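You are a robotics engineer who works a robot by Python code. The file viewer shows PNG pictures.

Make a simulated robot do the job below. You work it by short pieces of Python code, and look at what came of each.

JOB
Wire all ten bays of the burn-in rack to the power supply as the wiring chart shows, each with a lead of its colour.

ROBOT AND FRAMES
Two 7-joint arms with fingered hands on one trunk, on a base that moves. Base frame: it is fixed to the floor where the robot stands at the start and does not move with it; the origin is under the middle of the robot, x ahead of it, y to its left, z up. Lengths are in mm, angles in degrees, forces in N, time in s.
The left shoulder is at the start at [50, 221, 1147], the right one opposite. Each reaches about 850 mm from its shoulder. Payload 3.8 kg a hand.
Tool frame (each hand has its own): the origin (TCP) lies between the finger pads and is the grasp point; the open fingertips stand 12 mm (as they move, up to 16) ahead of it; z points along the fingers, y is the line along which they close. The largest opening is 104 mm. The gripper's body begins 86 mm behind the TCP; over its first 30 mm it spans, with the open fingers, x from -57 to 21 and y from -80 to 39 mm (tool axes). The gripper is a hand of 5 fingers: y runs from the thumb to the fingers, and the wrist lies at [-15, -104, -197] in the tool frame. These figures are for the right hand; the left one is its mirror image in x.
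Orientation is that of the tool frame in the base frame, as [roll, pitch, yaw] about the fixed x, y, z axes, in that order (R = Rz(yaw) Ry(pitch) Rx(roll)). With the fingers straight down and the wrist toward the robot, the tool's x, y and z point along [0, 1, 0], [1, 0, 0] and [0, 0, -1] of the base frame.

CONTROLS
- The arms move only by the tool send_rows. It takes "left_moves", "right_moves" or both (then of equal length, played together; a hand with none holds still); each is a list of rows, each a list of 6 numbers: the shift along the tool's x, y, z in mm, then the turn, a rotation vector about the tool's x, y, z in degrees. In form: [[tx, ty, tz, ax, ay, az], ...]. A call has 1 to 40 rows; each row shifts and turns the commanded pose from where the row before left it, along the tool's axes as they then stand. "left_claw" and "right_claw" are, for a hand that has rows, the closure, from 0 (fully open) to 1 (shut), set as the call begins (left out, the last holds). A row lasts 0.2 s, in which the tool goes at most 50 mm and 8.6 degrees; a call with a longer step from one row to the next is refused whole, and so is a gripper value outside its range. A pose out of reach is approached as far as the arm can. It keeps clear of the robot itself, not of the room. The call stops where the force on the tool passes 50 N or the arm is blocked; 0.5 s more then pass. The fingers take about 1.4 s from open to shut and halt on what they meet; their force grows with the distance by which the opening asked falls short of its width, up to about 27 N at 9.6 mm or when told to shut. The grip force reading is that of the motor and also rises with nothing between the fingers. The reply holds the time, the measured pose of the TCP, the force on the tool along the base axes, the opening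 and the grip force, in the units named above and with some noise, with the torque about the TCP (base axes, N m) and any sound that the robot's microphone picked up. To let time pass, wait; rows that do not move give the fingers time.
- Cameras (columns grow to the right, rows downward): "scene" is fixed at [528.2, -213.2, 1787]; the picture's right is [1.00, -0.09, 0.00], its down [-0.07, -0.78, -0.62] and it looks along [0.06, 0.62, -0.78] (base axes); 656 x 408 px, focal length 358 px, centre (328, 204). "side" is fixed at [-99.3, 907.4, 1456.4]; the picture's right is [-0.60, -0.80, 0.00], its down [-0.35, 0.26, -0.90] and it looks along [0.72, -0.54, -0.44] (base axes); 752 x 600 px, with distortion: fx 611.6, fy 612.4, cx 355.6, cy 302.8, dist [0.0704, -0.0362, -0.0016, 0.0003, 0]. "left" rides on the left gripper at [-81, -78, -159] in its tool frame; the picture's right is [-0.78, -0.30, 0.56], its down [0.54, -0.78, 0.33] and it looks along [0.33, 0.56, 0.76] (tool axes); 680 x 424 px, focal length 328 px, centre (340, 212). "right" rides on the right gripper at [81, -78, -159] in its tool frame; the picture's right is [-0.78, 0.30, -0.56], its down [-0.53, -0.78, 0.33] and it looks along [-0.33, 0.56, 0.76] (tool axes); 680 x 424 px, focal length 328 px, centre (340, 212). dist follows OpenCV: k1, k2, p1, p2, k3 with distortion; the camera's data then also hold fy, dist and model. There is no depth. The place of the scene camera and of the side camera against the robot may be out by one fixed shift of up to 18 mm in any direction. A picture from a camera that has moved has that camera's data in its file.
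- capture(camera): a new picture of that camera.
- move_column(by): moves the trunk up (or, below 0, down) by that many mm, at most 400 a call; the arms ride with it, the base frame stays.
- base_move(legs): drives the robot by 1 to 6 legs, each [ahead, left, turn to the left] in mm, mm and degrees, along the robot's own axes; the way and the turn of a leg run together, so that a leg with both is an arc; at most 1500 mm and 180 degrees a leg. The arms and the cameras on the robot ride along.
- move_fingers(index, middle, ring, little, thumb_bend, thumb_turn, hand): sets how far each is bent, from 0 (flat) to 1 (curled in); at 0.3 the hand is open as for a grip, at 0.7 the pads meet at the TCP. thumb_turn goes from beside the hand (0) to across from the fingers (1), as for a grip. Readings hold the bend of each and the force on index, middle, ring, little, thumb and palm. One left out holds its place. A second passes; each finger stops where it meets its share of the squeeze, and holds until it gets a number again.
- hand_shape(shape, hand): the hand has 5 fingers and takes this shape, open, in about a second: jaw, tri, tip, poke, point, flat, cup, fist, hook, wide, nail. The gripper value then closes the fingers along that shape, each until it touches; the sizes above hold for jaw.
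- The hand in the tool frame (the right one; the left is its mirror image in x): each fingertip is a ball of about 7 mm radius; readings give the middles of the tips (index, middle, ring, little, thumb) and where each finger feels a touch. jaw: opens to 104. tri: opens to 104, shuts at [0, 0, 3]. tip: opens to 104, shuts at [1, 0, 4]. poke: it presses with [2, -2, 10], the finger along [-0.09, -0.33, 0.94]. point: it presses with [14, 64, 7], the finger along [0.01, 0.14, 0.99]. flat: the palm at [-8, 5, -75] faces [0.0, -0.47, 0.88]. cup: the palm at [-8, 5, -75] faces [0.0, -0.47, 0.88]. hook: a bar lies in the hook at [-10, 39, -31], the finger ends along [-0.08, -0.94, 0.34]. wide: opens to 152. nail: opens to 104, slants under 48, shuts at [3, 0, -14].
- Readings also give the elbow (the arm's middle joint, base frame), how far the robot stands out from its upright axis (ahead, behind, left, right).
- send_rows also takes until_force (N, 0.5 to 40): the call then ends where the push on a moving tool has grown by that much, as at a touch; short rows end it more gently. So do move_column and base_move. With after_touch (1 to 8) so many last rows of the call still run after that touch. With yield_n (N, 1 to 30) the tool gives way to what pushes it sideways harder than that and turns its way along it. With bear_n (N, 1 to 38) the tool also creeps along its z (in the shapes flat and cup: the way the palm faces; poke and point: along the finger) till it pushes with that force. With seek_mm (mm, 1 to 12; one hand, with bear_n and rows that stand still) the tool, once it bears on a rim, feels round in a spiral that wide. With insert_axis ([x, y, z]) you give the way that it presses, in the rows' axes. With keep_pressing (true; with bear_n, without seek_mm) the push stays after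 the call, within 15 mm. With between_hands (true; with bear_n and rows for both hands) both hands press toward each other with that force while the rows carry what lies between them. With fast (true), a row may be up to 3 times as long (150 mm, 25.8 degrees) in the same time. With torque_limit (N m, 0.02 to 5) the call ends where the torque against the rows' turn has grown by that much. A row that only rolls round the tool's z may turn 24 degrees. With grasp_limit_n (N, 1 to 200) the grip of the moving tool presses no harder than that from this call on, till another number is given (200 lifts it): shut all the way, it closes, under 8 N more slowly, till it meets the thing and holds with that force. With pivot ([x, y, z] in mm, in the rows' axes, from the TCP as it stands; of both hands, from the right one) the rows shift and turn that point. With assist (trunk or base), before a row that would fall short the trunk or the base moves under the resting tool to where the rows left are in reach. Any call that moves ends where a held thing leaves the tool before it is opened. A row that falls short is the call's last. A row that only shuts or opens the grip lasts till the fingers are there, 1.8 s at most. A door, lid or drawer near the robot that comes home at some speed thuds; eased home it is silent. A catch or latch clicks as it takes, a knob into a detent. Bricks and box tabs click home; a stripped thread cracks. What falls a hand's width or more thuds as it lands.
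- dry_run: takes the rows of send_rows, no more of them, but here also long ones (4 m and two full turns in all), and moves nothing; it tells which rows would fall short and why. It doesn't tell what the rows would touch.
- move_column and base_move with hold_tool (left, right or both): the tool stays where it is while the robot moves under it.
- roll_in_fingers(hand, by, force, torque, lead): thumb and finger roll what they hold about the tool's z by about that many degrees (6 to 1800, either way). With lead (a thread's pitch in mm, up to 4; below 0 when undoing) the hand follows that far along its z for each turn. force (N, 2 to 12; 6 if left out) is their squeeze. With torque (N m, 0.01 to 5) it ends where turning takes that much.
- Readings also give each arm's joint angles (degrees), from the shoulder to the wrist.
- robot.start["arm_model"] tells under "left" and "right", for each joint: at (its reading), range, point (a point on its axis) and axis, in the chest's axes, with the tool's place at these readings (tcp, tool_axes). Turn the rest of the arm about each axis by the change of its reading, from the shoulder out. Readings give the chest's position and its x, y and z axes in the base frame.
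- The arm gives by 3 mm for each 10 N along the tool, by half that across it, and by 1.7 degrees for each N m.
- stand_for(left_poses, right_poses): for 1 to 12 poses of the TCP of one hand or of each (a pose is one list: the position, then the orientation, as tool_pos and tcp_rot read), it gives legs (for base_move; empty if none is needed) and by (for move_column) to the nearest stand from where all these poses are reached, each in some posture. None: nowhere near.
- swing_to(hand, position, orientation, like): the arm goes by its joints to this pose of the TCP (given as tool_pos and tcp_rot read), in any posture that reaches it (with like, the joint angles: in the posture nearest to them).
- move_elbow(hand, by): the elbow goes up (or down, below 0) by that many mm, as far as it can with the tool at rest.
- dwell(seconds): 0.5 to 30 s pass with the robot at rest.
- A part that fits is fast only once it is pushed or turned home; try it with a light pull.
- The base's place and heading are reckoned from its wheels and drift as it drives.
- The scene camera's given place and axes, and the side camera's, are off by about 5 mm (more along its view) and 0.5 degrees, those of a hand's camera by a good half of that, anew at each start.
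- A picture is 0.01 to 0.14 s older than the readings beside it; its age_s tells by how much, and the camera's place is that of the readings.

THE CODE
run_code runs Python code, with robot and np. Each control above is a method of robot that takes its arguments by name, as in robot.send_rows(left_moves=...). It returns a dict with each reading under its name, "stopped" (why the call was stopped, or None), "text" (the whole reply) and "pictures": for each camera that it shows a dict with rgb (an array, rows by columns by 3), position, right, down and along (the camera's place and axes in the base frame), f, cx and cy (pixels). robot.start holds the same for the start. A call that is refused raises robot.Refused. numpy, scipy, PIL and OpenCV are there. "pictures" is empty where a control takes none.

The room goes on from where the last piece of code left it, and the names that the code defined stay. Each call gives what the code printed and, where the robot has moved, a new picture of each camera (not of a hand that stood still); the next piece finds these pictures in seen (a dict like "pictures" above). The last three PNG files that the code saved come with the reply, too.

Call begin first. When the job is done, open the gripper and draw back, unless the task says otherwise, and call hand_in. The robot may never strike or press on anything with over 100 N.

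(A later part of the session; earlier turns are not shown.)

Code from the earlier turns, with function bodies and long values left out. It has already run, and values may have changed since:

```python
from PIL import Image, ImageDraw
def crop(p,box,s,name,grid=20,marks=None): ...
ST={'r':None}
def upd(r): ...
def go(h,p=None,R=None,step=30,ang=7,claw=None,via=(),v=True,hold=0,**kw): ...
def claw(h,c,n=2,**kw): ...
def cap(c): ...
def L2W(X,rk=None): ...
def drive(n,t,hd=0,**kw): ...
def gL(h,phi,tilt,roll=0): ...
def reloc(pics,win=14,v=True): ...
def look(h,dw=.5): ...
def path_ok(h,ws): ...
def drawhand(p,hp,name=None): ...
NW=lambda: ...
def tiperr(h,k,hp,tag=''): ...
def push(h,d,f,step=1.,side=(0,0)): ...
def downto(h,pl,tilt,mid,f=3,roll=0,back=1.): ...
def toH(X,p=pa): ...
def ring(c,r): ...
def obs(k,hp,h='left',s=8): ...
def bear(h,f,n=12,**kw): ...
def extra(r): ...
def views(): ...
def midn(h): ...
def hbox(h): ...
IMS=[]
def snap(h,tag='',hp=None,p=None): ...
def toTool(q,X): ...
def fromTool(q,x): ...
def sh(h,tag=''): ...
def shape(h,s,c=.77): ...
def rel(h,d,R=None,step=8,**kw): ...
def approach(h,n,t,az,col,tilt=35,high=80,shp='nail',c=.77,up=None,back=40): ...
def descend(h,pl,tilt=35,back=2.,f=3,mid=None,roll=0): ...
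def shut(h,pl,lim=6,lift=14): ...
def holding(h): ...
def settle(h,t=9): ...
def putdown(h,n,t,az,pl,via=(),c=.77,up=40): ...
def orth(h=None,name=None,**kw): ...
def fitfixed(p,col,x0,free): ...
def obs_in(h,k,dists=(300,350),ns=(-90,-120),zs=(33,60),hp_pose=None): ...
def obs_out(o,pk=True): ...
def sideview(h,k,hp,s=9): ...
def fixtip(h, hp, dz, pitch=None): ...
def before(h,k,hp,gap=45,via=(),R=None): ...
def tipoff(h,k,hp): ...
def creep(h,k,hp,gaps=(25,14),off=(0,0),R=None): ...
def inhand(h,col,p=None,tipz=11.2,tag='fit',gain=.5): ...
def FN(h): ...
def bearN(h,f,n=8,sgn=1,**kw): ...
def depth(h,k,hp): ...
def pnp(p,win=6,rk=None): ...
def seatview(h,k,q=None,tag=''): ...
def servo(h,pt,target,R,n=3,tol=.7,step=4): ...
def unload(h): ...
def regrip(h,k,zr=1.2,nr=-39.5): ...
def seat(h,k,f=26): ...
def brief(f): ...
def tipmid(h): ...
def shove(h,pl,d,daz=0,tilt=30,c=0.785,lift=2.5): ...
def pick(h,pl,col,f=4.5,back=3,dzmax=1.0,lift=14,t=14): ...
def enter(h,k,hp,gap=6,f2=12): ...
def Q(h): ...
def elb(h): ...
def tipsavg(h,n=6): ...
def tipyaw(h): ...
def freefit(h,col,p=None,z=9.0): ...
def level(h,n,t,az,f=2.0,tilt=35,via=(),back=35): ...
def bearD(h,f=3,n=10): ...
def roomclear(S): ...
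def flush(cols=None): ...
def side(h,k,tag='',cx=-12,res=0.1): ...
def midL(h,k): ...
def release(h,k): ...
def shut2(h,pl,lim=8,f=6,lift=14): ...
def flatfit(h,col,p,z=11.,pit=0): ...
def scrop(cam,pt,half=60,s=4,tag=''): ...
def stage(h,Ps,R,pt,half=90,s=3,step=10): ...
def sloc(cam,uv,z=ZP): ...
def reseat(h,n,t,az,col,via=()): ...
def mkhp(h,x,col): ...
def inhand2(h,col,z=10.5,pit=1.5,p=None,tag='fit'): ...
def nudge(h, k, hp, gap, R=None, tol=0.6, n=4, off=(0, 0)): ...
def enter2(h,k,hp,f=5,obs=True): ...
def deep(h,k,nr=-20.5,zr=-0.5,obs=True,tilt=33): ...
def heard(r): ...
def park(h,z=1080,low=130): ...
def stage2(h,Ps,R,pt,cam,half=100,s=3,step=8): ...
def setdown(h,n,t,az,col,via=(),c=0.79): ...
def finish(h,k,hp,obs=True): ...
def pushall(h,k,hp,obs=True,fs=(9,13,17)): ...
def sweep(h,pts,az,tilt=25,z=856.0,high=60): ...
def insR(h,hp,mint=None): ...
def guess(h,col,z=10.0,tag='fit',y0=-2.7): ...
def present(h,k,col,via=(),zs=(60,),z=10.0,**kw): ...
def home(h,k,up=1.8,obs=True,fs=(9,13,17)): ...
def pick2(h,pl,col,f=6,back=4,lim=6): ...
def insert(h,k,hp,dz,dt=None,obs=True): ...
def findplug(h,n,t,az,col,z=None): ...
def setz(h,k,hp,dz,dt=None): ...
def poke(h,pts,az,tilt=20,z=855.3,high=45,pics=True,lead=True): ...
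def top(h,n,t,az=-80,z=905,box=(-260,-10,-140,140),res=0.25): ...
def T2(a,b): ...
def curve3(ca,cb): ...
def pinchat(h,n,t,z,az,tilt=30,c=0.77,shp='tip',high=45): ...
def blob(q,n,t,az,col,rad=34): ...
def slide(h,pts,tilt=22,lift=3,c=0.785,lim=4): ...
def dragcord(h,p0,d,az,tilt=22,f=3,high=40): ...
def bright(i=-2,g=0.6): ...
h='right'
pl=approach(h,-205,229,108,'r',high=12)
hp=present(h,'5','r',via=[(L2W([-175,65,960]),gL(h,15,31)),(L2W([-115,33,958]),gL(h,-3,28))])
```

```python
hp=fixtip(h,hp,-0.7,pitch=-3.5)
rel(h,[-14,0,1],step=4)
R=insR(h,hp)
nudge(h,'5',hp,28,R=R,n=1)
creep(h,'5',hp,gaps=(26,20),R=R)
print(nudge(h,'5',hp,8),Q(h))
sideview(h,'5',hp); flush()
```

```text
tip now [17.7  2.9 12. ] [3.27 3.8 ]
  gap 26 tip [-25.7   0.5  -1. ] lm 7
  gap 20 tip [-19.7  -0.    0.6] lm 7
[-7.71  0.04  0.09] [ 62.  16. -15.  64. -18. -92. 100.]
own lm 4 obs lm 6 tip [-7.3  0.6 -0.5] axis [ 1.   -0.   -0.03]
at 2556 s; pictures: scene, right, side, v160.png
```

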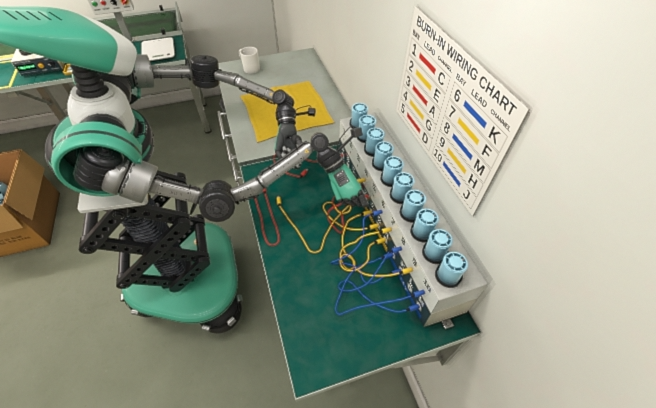

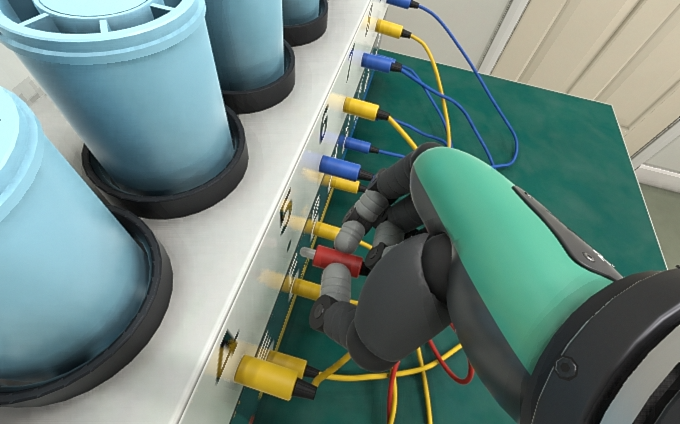

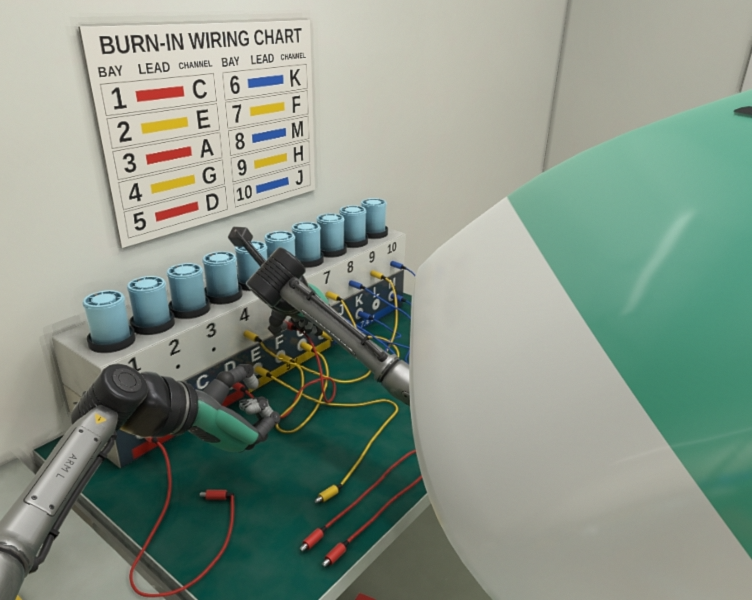

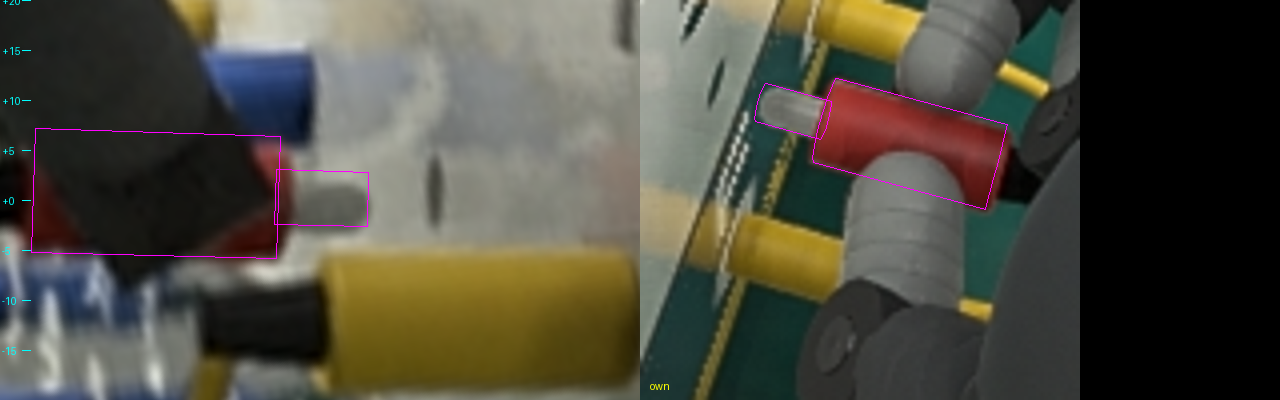

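```python
got=insert(h,'5',hp,-1.3,dt=0.1); print(got)
flush()
```

```text
at [-1.4  0.1 -0.3]
mouth [-16.9  30.2 954.3] F [-2.   1.   0.6] w 7.4 g 3.2 I2.5:[1.5, 4.5, -11.9] T2.7:[2.4, -6.7, -13.5] 
 depth [ 2.  -0.1  0.3]
b5 [-14.4  29.1 954.9] F [-4.  -0.3 -0.3] w 6.1 g 12.4 I10.4:[2.8, 5.0, -9.0] T9.6:[3.2, -6.8, -9.8] 
 depth [ 4.5 -1.3  0.9]
b9 [-12.6  30.3 955. ] F [-8.3  0.9 -0.6] w 5.2 g 24.3 I20.7:[2.2, 4.2, -9.1] T21.3:[2.6, -7.0, -10.6] 
 depth [ 6.3 -0.1  1. ]
b13 [ -8.8  30.4 953.9] F [-8.1  1.6 -1.8] w 5.0 g 24.5 I21.0:[3.3, 3.9, -9.5] T21.6:[2.2, -7.3, -10.4] 
 depth [10.2 -0.  -0.1]
   >> ['heard: snap']
b17 [ -7.4  29.5 952.7] F [-15.3   1.   -1.4] w 5.1 g 23.8 I21.4:[2.6, 3.3, -9.4] T22.1:[3.1, -5.8, -9.8] 
 depth [11.6 -0.9 -1.4]
True
at 2571 s; pictures: scene, right, side, v161.png
```

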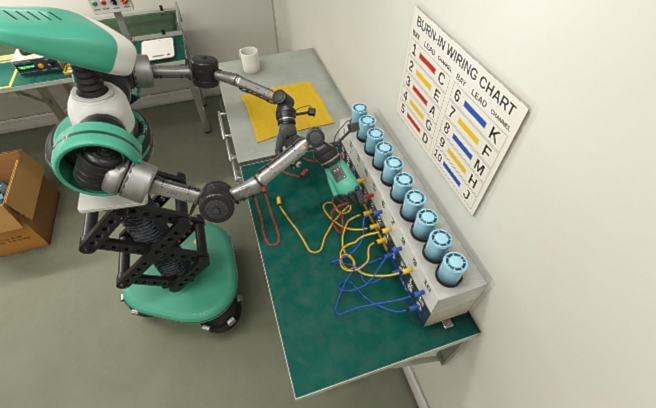

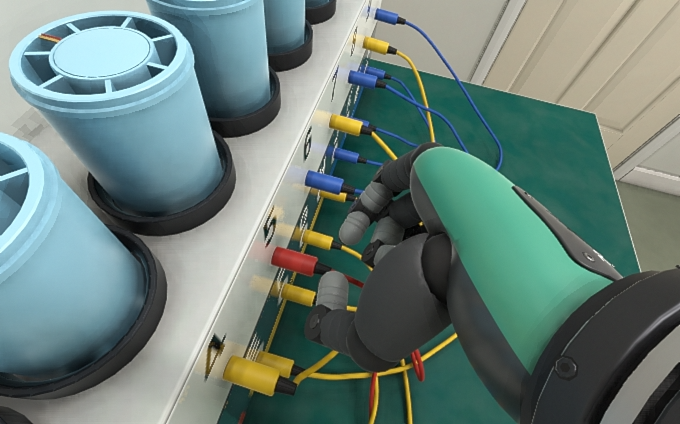

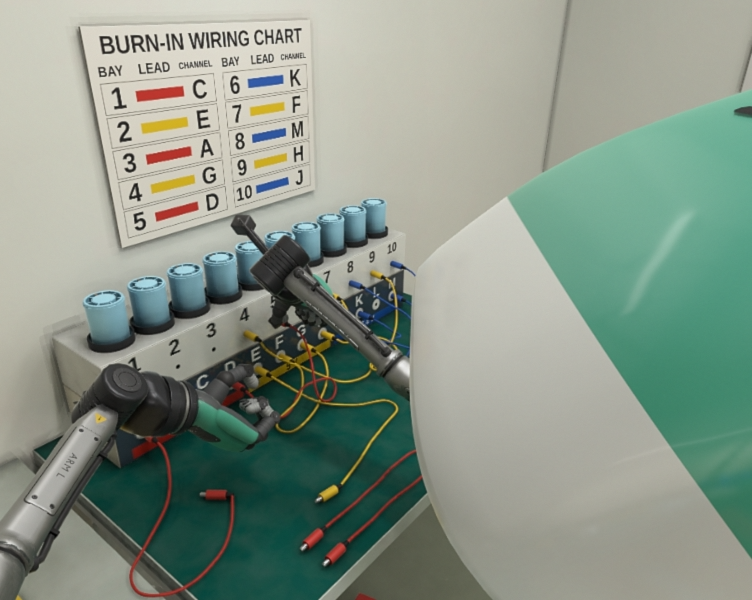

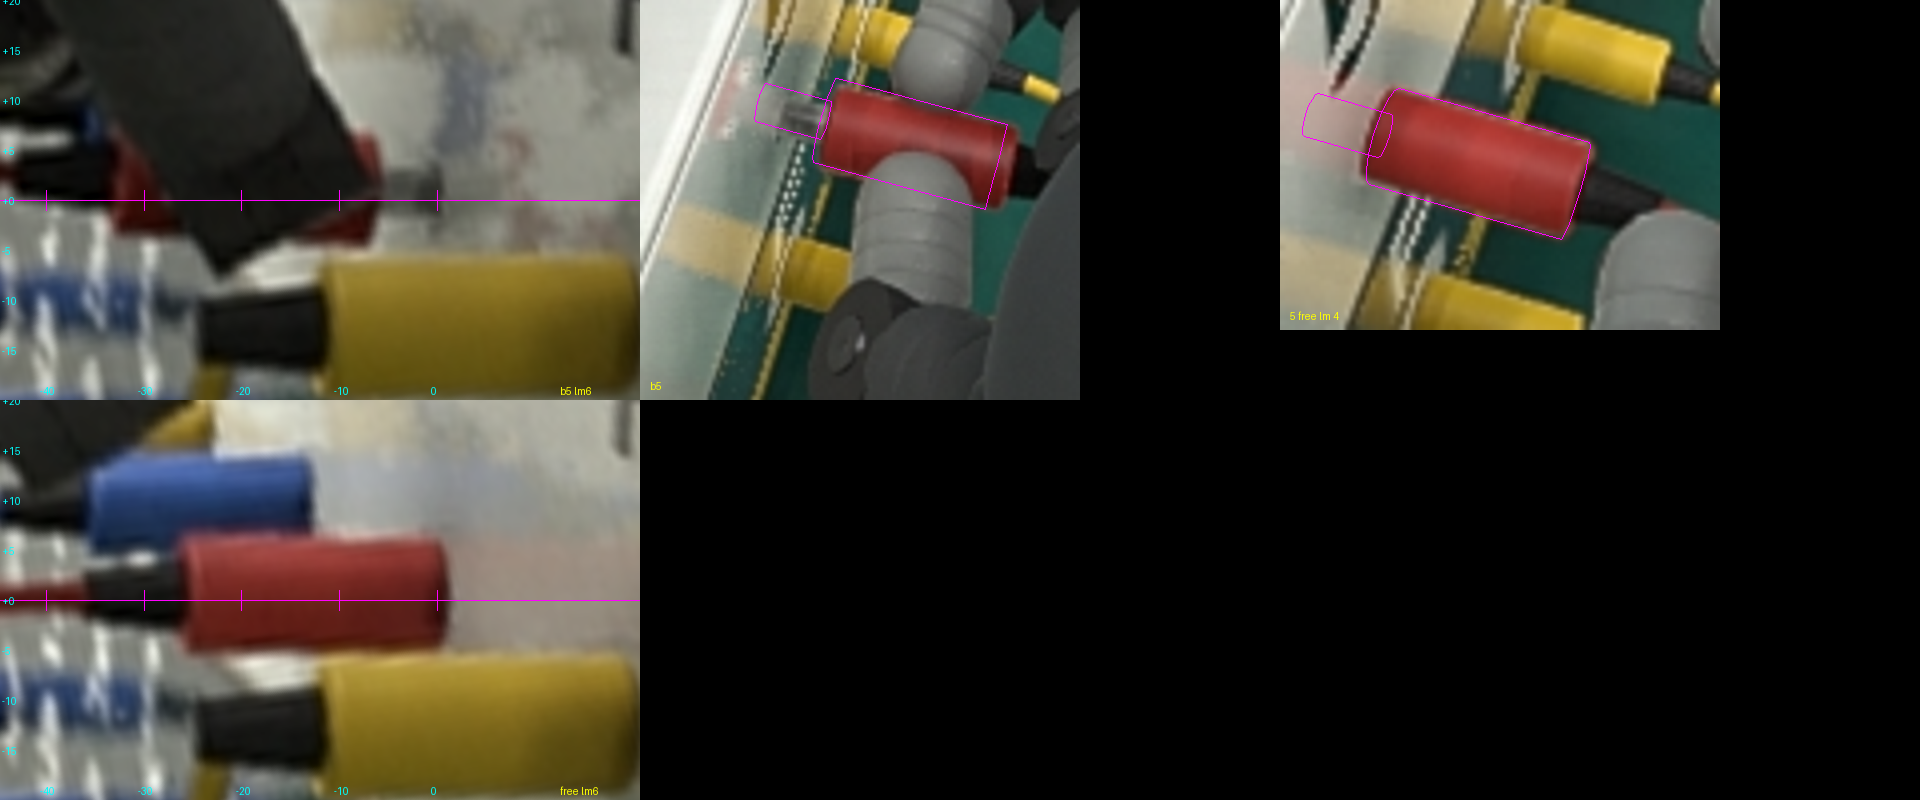

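```python
rel(h,[-60,0,35],step=12)
obs_out('left')
go(h,L2W([-250,40,1020]),gL(h,55,35),step=25,v=False)
drive(-734,570)
reloc([look('right')],win=20)
top(h,-270,110,78,940,box=(-370,-10,-20,420),res=0.36)
flush()
```

```text
park left None [-2.8, 75.3, 36.3, 134.6, 80.9, -74.5, 63.9]
 q [  30.   43.   18.  135.   63. -105.   54.] [-581.  839.  961.]
base [-733.24  566.33    0.2 ] None
reloc [26] moved [0.38 2.98 0.12] res 0.03
at 2588 s; pictures: scene, right, left, side, t162.png
```

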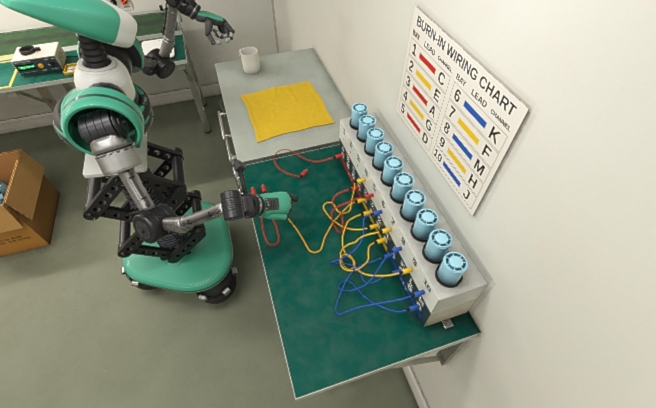

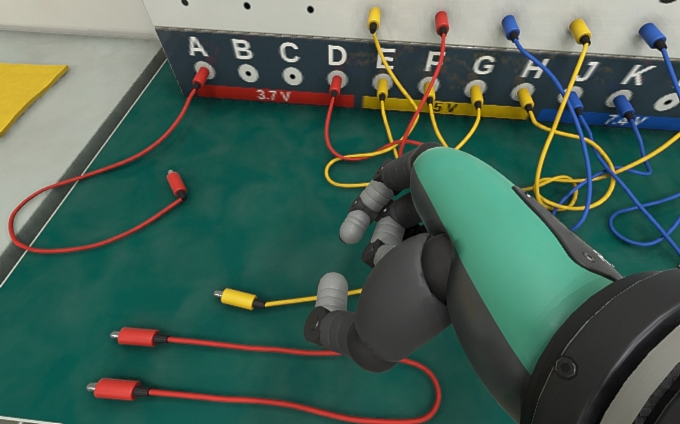

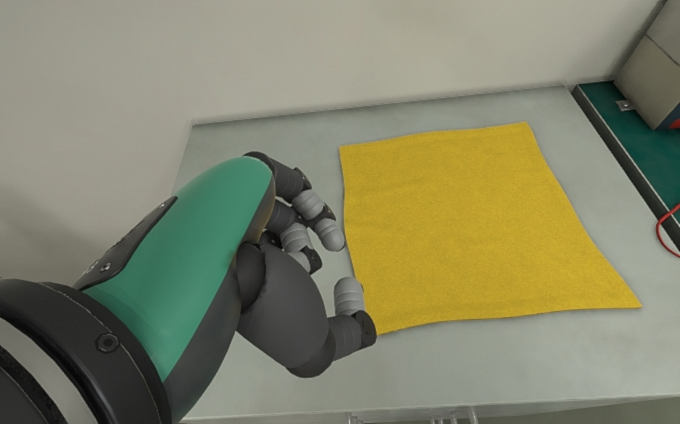

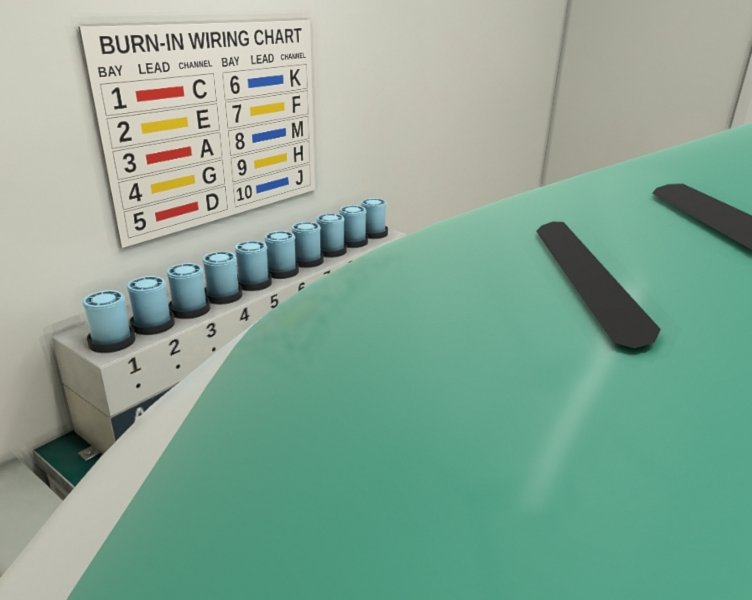

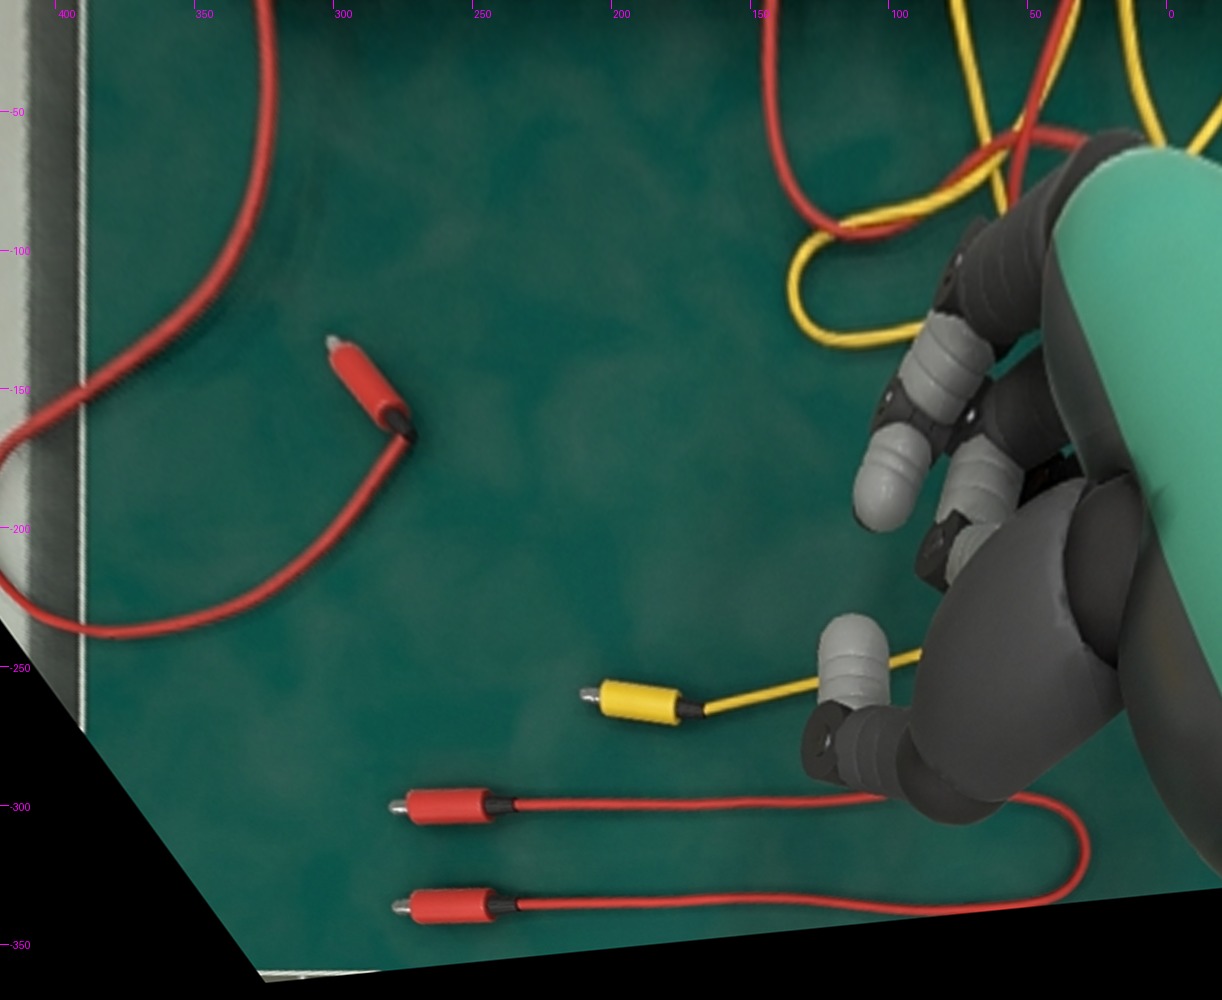

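```python
pinchat(h,-262.8,187.5,854.0,85,tilt=25,c=0.80,high=40)
IMS.clear()
slide(h,[(-250,215,88),(-228,258,92)],tilt=25,lift=0.6,c=0.80)
IMS.pop(0)
pinchat(h,-299,256,854.0,90,tilt=25,c=0.81,high=40)
IMS.pop(-2)
slide(h,[(-297,322,90)],tilt=25,lift=0.6,c=0.80)
top(h,-290,170,80,940,box=(-370,-100,20,420),res=0.36)
flush()
```

```text
corr [0.3 3.8 0. ] lm 4
down [-262.9  184.   858. ] F [-0.2 -0.3  2. ] w 21.2 g 0.1 T1.2:[-6.0, -19.9, 10.3] 
mid cam [-263.7  185.5  854.5] kin [-264.   185.6  854.9]
shut [-262.9  183.9  858.3] F [-0.8  0.3  1.3] w 4.8 g 3.4 I3.5:[0.3, 5.0, 5.4] T3.4:[-1.3, -5.5, 5.5] 
moved [-226.7  256.8  858.2] F [-0.4 -1.   3.6] w 4.9 g 3.0 I3.4:[1.2, 5.3, 6.3] T4.0:[-0.6, -6.6, 6.1] 
dn [-226.7  256.8  858.5] F [0.3 0.1 1.7] w 4.8 g 2.9 I3.6:[1.2, 4.3, 6.3] T3.3:[-0.2, -7.3, 5.5] 
corr [-0.8  1.2  0. ] lm 4
down [-299.5  255.1  857.4] F [ 1.1 -0.2  0.1] w 19.4 g 0.1  
mid cam [-298.4  256.3  855.5] kin [-299.3  256.7  854.4]
shut [-299.6  254.9  857.9] F [ 0.3 -0.4  1.2] w 3.5 g 4.1 I4.5:[0.5, 3.8, 5.7] T4.8:[-0.8, -5.5, 4.2] 
moved [-297.4  319.6  860.4] F [ 0.   0.  -0.1] w 3.0 g 3.7 I4.4:[0.2, 4.1, 6.3] T4.4:[0.3, -6.3, 5.8] 
right at [317.  731.2 858.8] err [-1.5  1.   0.6] 0.1 F [1.0, -0.4, 2.0] w 3.0 STOP stopped in row 3 (right hand): the force on the tool changed by as much as was asked; the commanded pose now lies on the row's line, as far along as the tool got
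dn [-298.4  321.1  858.8] F [ 0.8 -0.7  2. ] w 3.0 g 4.5 I5.3:[0.1, 4.3, 6.2] T4.6:[-0.4, -6.2, 4.4] stopped in row 3 (right hand): the force on the tool changed by as muc
at 2635 s; pictures: scene, right, side, t163.png, v164.png
```

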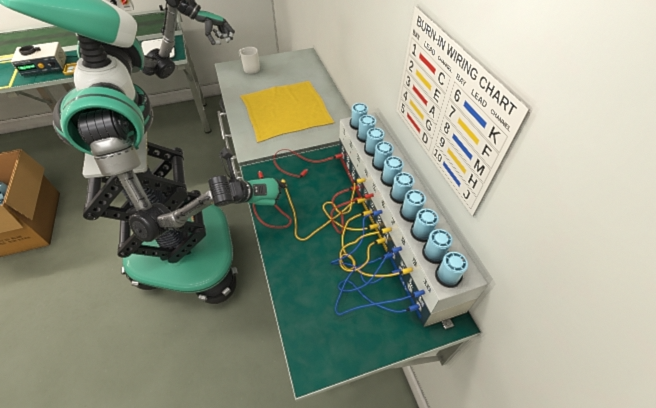

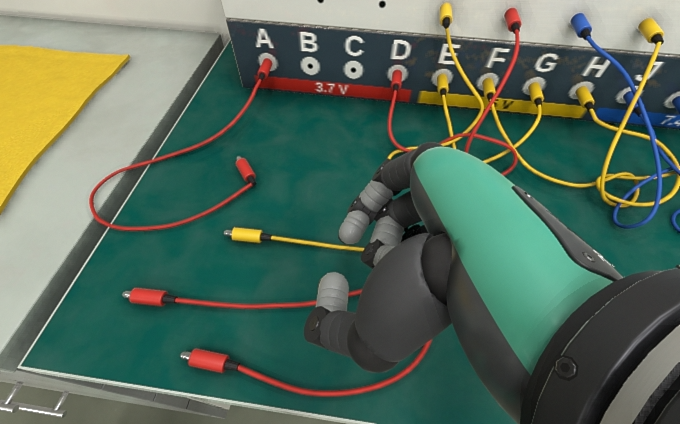

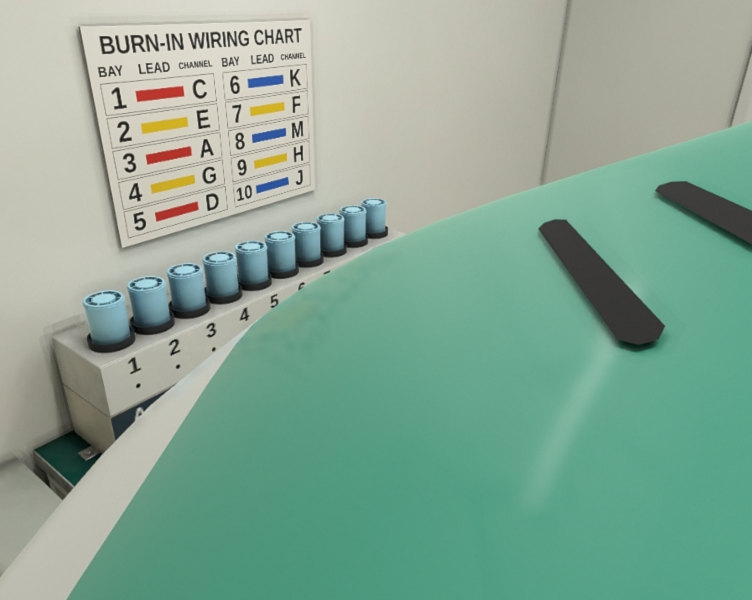

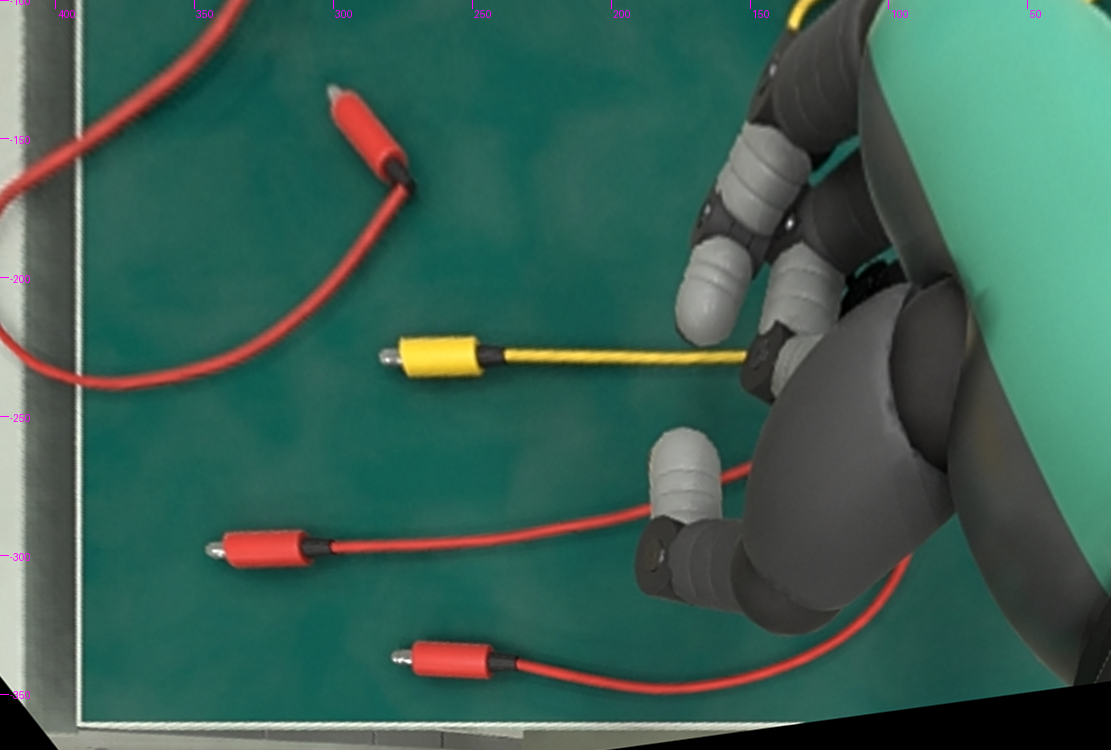

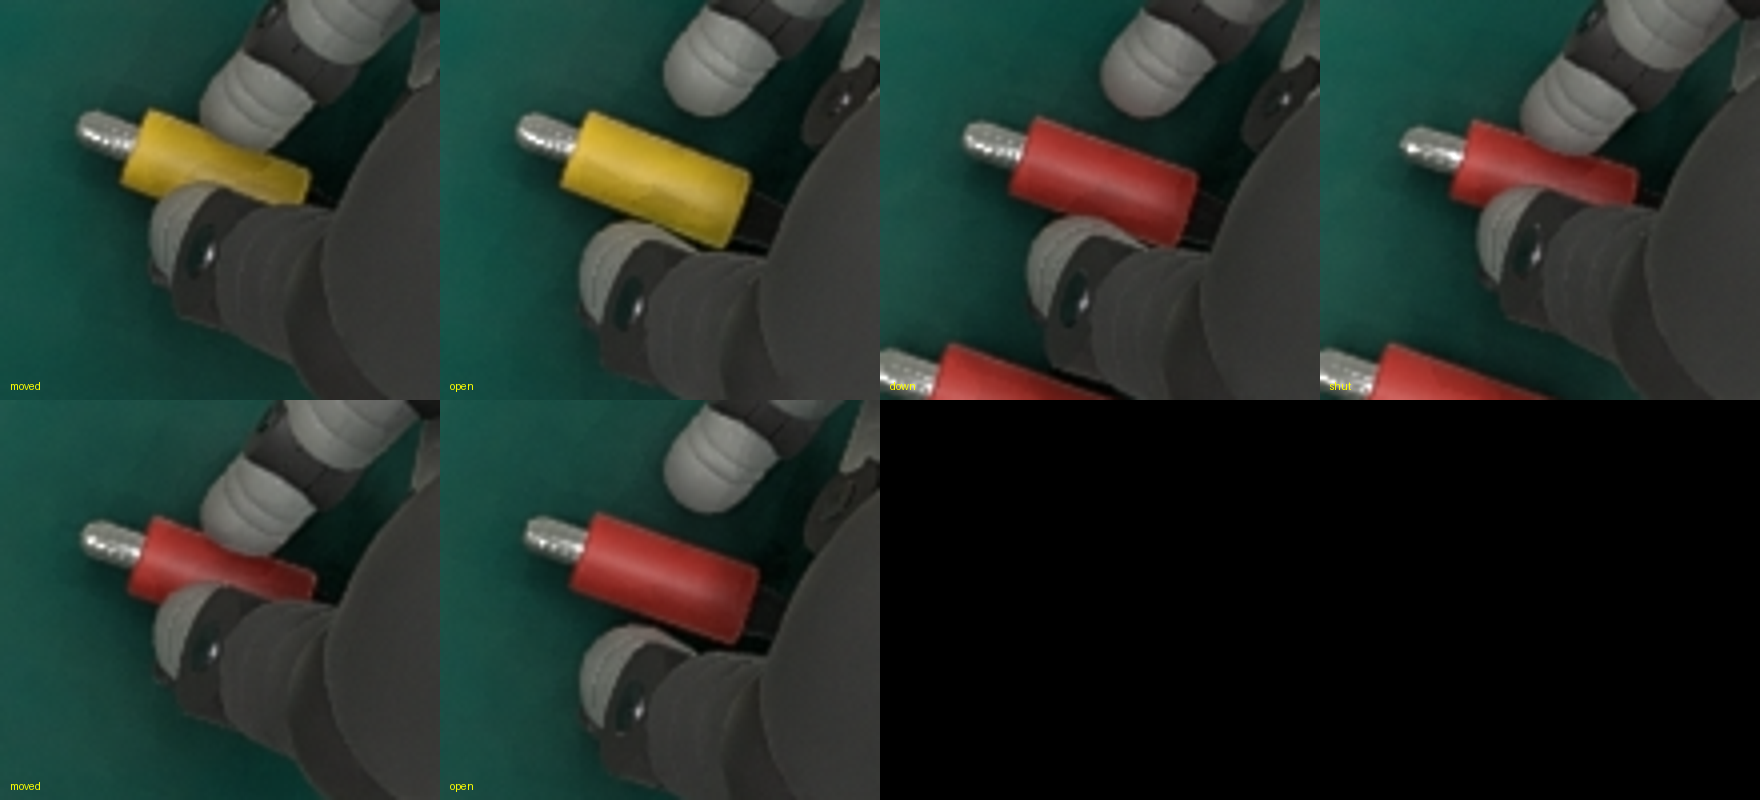

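```python
pl=approach(h,-297,324,92,'r',high=30)
hp=pick2(h,pl,'r',back=3) if pl else None
if hp and ST['r'][h+'_width']>4.4:
    IMS.clear()
    hp=present(h,'C','r',zs=(75,),via=[(L2W([-292,324,888]),gL(h,88,34)),(L2W([-230,308,915]),gL(h,68,33)),(L2W([-160,268,912]),gL(h,42,33)),(L2W([-105,205,898]),gL(h,14,32))])
    if hp: bright()
flush()
```

```text
q [  5.  20.  26. 120.  60. -88.   8.] elbow [-675.  234.  873.]
blob [   2.  -299.   323.9   90.3  314. ]
plug [-299.1  322.8  853. ] az 91.5 lm 0 rep [0. 0. 0.] rms 0.083
down [-298.9  323.4  839.6] F [ 0.6 -0.1  4.8] w 23.4 g 0.0 M0.4:[-11.6, 0.9, -23.6] R1.2:[-34.1, 25.2, -29.6] L3.2:[-45.1, 11.2, -41.9] T0.3:[-1.2, -22.5, -7.2] 
plug from pinch (along,left,up) [ 2.  -0.5 -1.1] lm 0 dz -1.5
shut [-298.7  325.3  839.8] F [ 1.6 -1.6  4.4] w 5.3 g 5.7 I7.9:[3.0, 3.2, -13.2] L0.5:[-47.7, 11.1, -40.1] T10.4:[2.3, -9.8, -12.3] 
lift [-298.9  325.3  853.3] F [ 0.4 -0.9  0.1] w 4.3 g 2.9 I4.2:[3.3, 4.1, -11.3] T4.2:[2.6, -7.9, -13.0] 
   flat yaw 3.8 -> pitch 0.6 w 4.0
inhand [-3.9  2.6 10.   4.   0.6] tip [17.5  4.1 10.2] 0.192
at 2651 s; pictures: scene, right, side, v165.png
```

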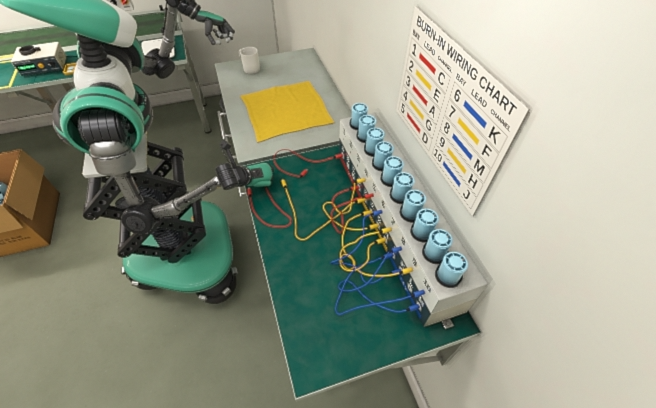

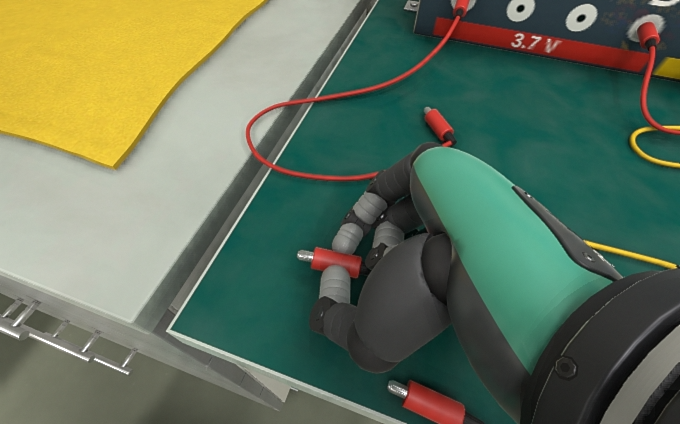

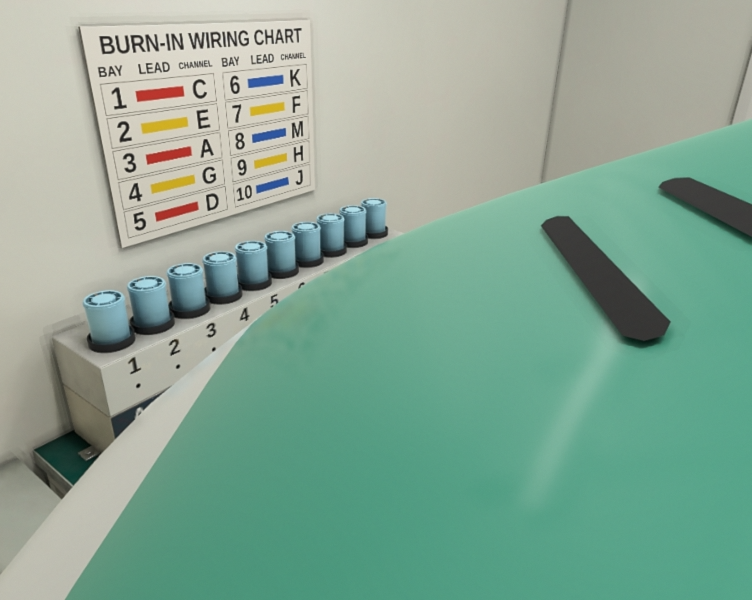

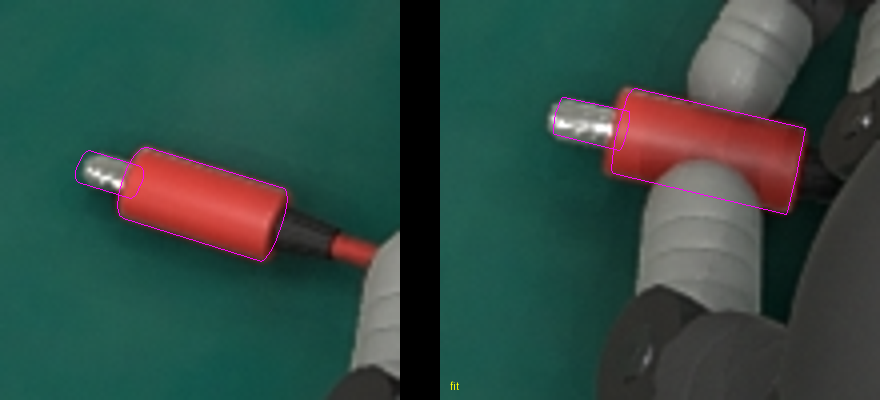

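```python
setdown(h,-293,322,88,'r')
rel(h,[0,0,12],step=4); rel(h,[0,0,15],step=8)
IMS.clear()
pl=approach(h,-293,324,88,'r',high=0)
hp=pick2(h,pl,'r',back=4,f=7.5) if pl else None
flush()
```

```text
set [-291.   323.4  839.8] F [ 0.3 -0.   3.4] w 4.6 g 4.7 I5.7:[2.6, 3.8, -12.5] R0.5:[-34.1, 20.3, -28.8] L1.0:[-48.7, 13.6, -39.4] T5.6:[1.8, -8.5, -13.1] 
open [-290.4  322.7  840.5] F [ 1.4 -0.9  3.3] w 22.4 g 0.0 R1.3:[-33.8, 23.4, -28.8] L2.6:[-45.9, 12.2, -40.7] 
lies [-3.2  6.3 12.5  2.1  0. ] 0.139
q [  3.  19.  26. 122.  57. -87.  12.] elbow [-684.  238.  874.]
blob [   4.8 -296.7  321.    91.1  320.2]
plug [-296.8  320.3  853. ] az 91.4 lm 0 rep [0. 0. 0.] rms 0.081
down [-294.9  323.7  839.6] F [0.8 1.2 8. ] w 24.0 g 0.0 R4.9:[-33.9, 23.8, -29.0] L3.4:[-47.3, 12.9, -39.6] T0.4:[-1.9, -21.0, -7.8] 
plug from pinch (along,left,up) [2.3 0.8 0.1] lm 0 dz -2.7
shut [-295.1  323.8  839.6] F [ 1.1 -0.7  4.4] w 5.4 g 5.6 I6.9:[2.9, 4.1, -11.8] R0.4:[-33.6, 18.3, -28.5] T6.1:[2.2, -7.7, -14.5] 
lift [-293.2  322.4  852.2] F [ 0.1  0.2 -0.3] w 5.4 g 2.6 I3.6:[3.7, 3.6, -11.6] T3.7:[1.0, -8.4, -12.9] 
   flat yaw 0.3 -> pitch 6.8 w 5.4
inhand [-2.2  2.5 10.   4.4  6.8] tip [19.1  4.1 12.6] 0.205
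at 2676 s; pictures: scene, right, side, v166.png
```

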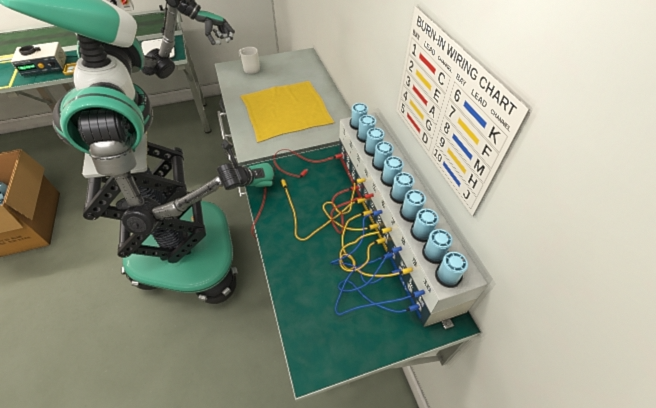

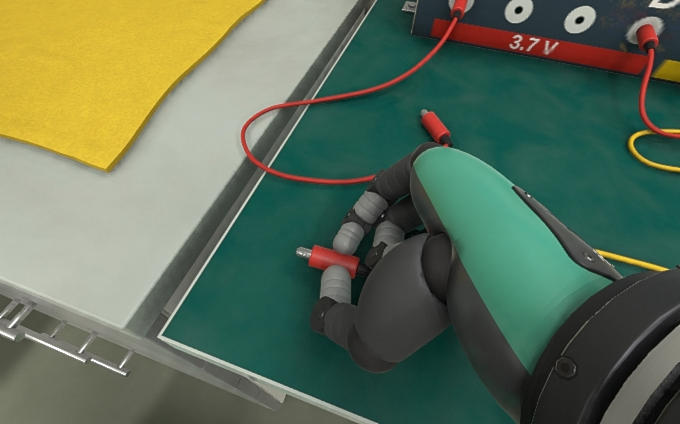

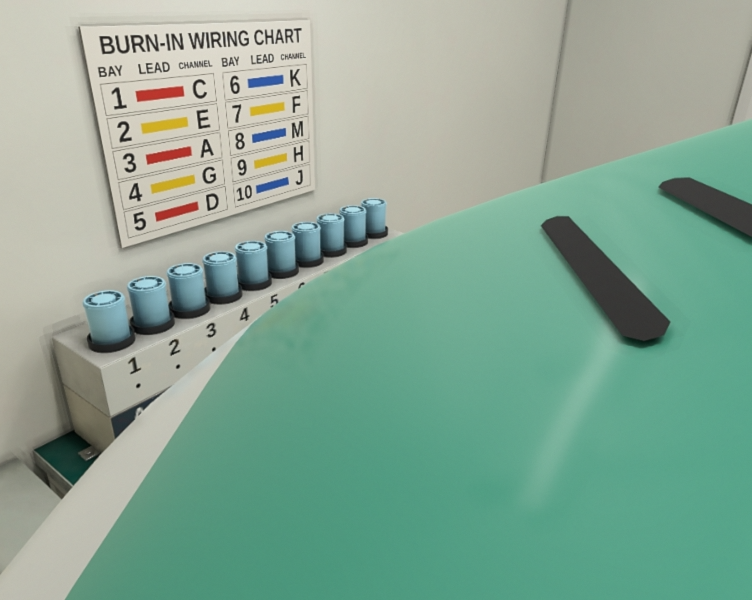

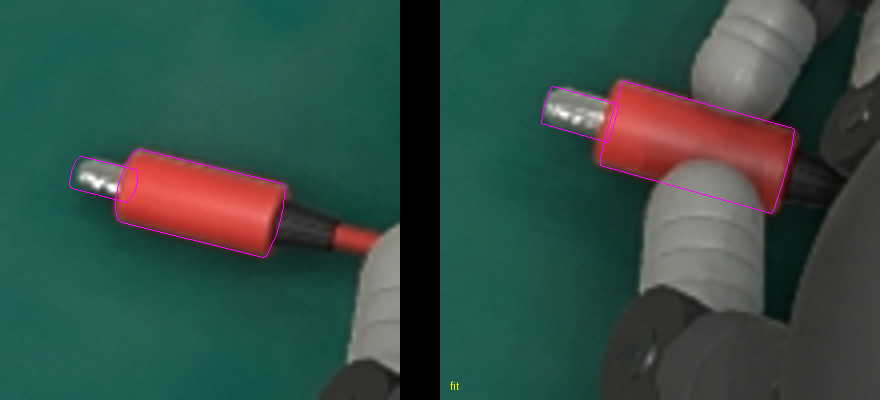

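```python
p=cap('scene'); crop(p,(215,160,315,270),9,'a.png',grid=20)
p=look('left'); Image.fromarray(p['rgb']).save('b.png')
r=upd(robot.dwell(seconds=1)); print(r['text'][:600])
```

```text
time_s: 2677.6
left_tool_pos: [124.9, 1201.1, 1079.4]
left_tcp_rot: [180.0, 29.9, 126.7]
left_ft_force: [1.0, 0.0, 0.6]
left_mean force: [-0.06, 0.07, 0.21]
left_wrist_torque: [-0.01, -0.02, 0.0]
left_width: 18.4
left_grip_force: 0.0
left_shape: nail
left_bend: [0.72, 0.93, 0.95, 0.96, 0.5, 1.0]
left_finger forces: [0.1, 0.1, 0.0, 0.0, 0.0, 0.0]
left_fingertips: [[-2.9, 16.7, -12.3], [9.4, -3.6, -47.1], [25.2, -6.8, -56.2], [36.3, -8.4, -61.4], [-1.9, -17.1, -15.4]]
left_joint angles: [29.5, 43.3, 18.5, 134.7, 63.1, -105.1, 54.4]
left_elbow: [-195.8, 1249.8, 963.0]
right_tool_pos: [321.5, 734.
at 2678 s; pictures: scene, side, a.png, b.png
```

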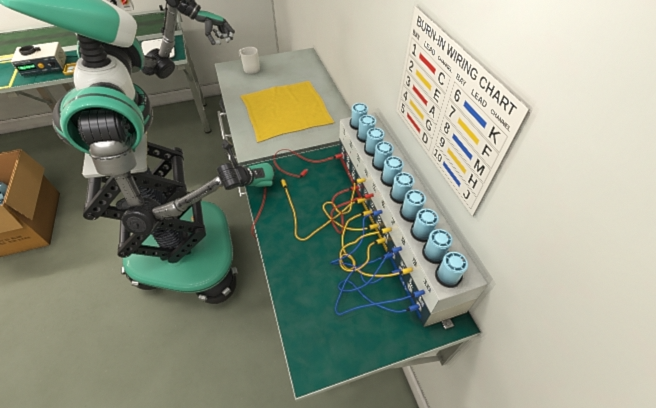

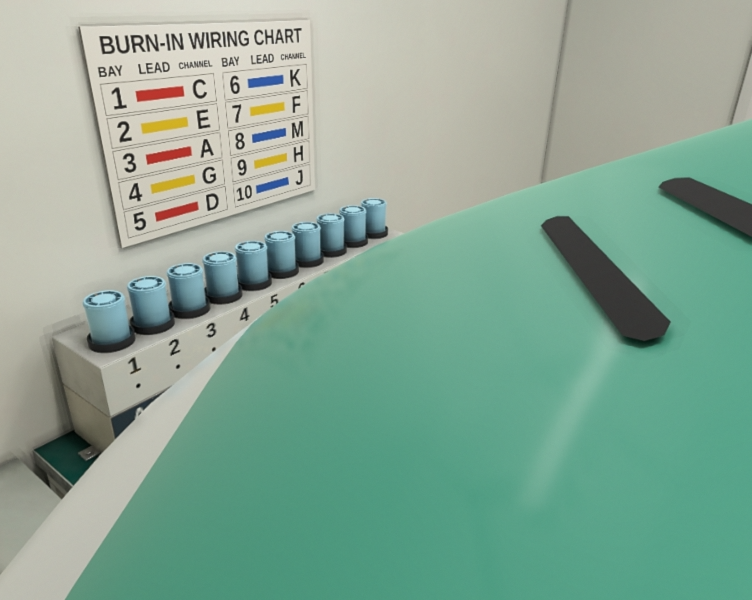

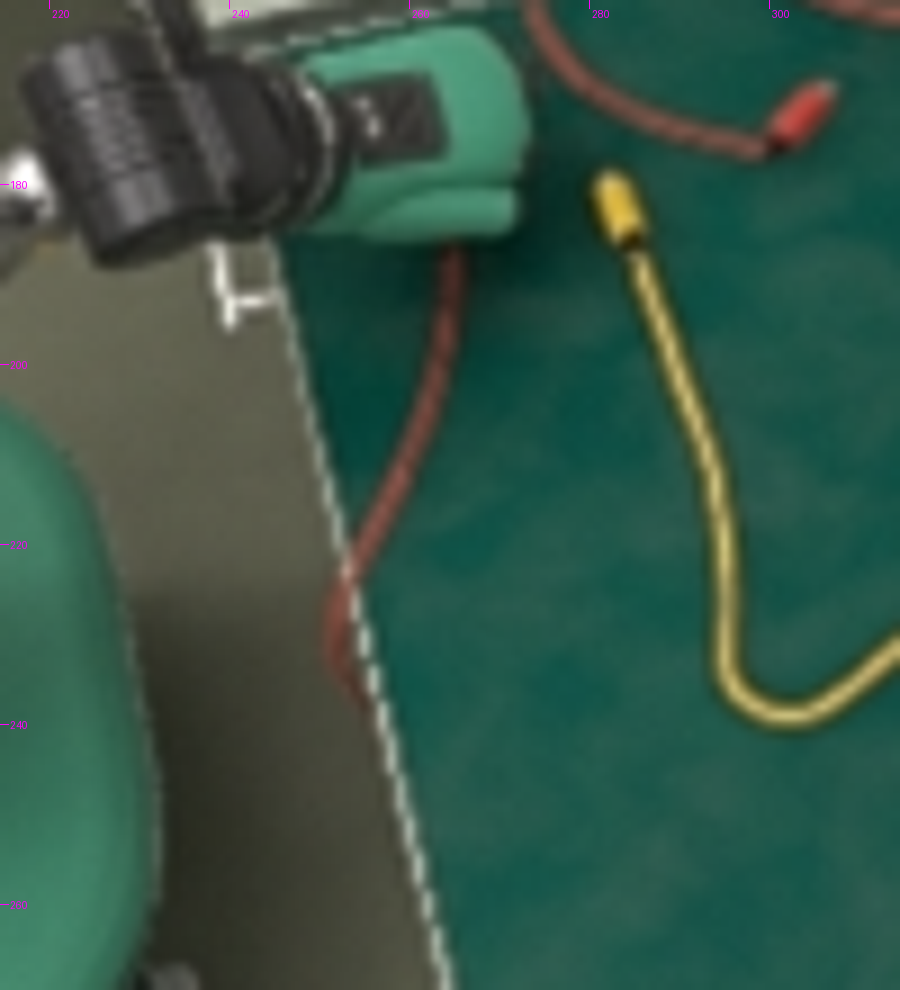

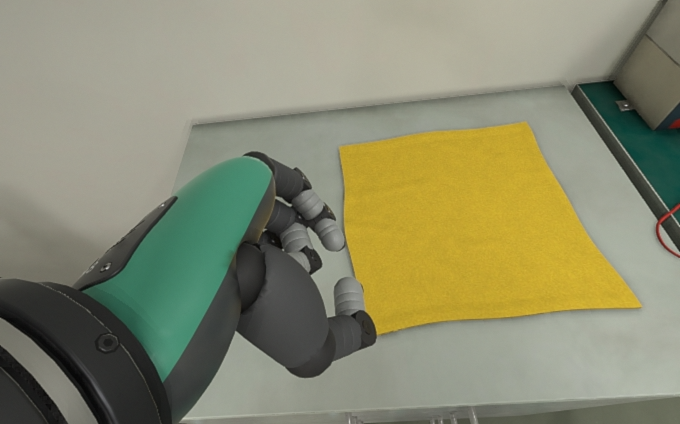

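```python
claw(h,1,3,grasp_limit_n=9); sh(h,'firm')
ws=[(L2W([-286,324,880]),gL(h,82,34)),(L2W([-245,315,908]),gL(h,58,33))]
if path_ok(h,ws): r=go(h,*ws[-1],via=ws[:-1],step=6,ang=3,v=False,until_force=3)
sh(h,'1'); guess(h,'r'); scrop('scene',[-280,220,850],55,5,'1')
if holding(h):
    ws=[(L2W([-190,280,912]),gL(h,36,33)),(L2W([-140,225,905]),gL(h,16,32))]
    if path_ok(h,ws): r=go(h,*ws[-1],via=ws[:-1],step=6,ang=3,v=False,until_force=3)
    sh(h,'2'); guess(h,'r'); scrop('scene',[-280,220,850],55,5,'2')
flush()
```

```text
firm [-293.1  322.4  852.7] F [ 0.  -1.1  1. ] w 5.7 g 4.5 I3.9:[3.3, 4.5, -12.0] T3.9:[2.1, -7.7, -12.8] 
1 [-247.3  316.6  907.8] F [-0.3  0.2  0. ] w 5.6 g 3.8 I3.7:[2.8, 4.1, -12.1] T3.9:[2.1, -7.9, -12.9] 
   flat yaw 0.1 -> pitch 7.2 w 5.6
inhand [-1.6  2.  10.   7.5  7.2] tip [19.6  4.8 12.7] 0.221
2 [-138.3  223.7  906.3] F [-0.4  0.3  0.6] w 5.3 g 3.6 I3.6:[3.1, 3.3, -12.1] T3.7:[2.4, -7.1, -13.0] 
   flat yaw -3.1 -> pitch 12.9 w 5.3
inhand [-1.7  2.  10.  10.7 12.9] tip [18.9  5.9 14.8] 0.143
at 2690 s; pictures: scene, right, side, v167.png
```

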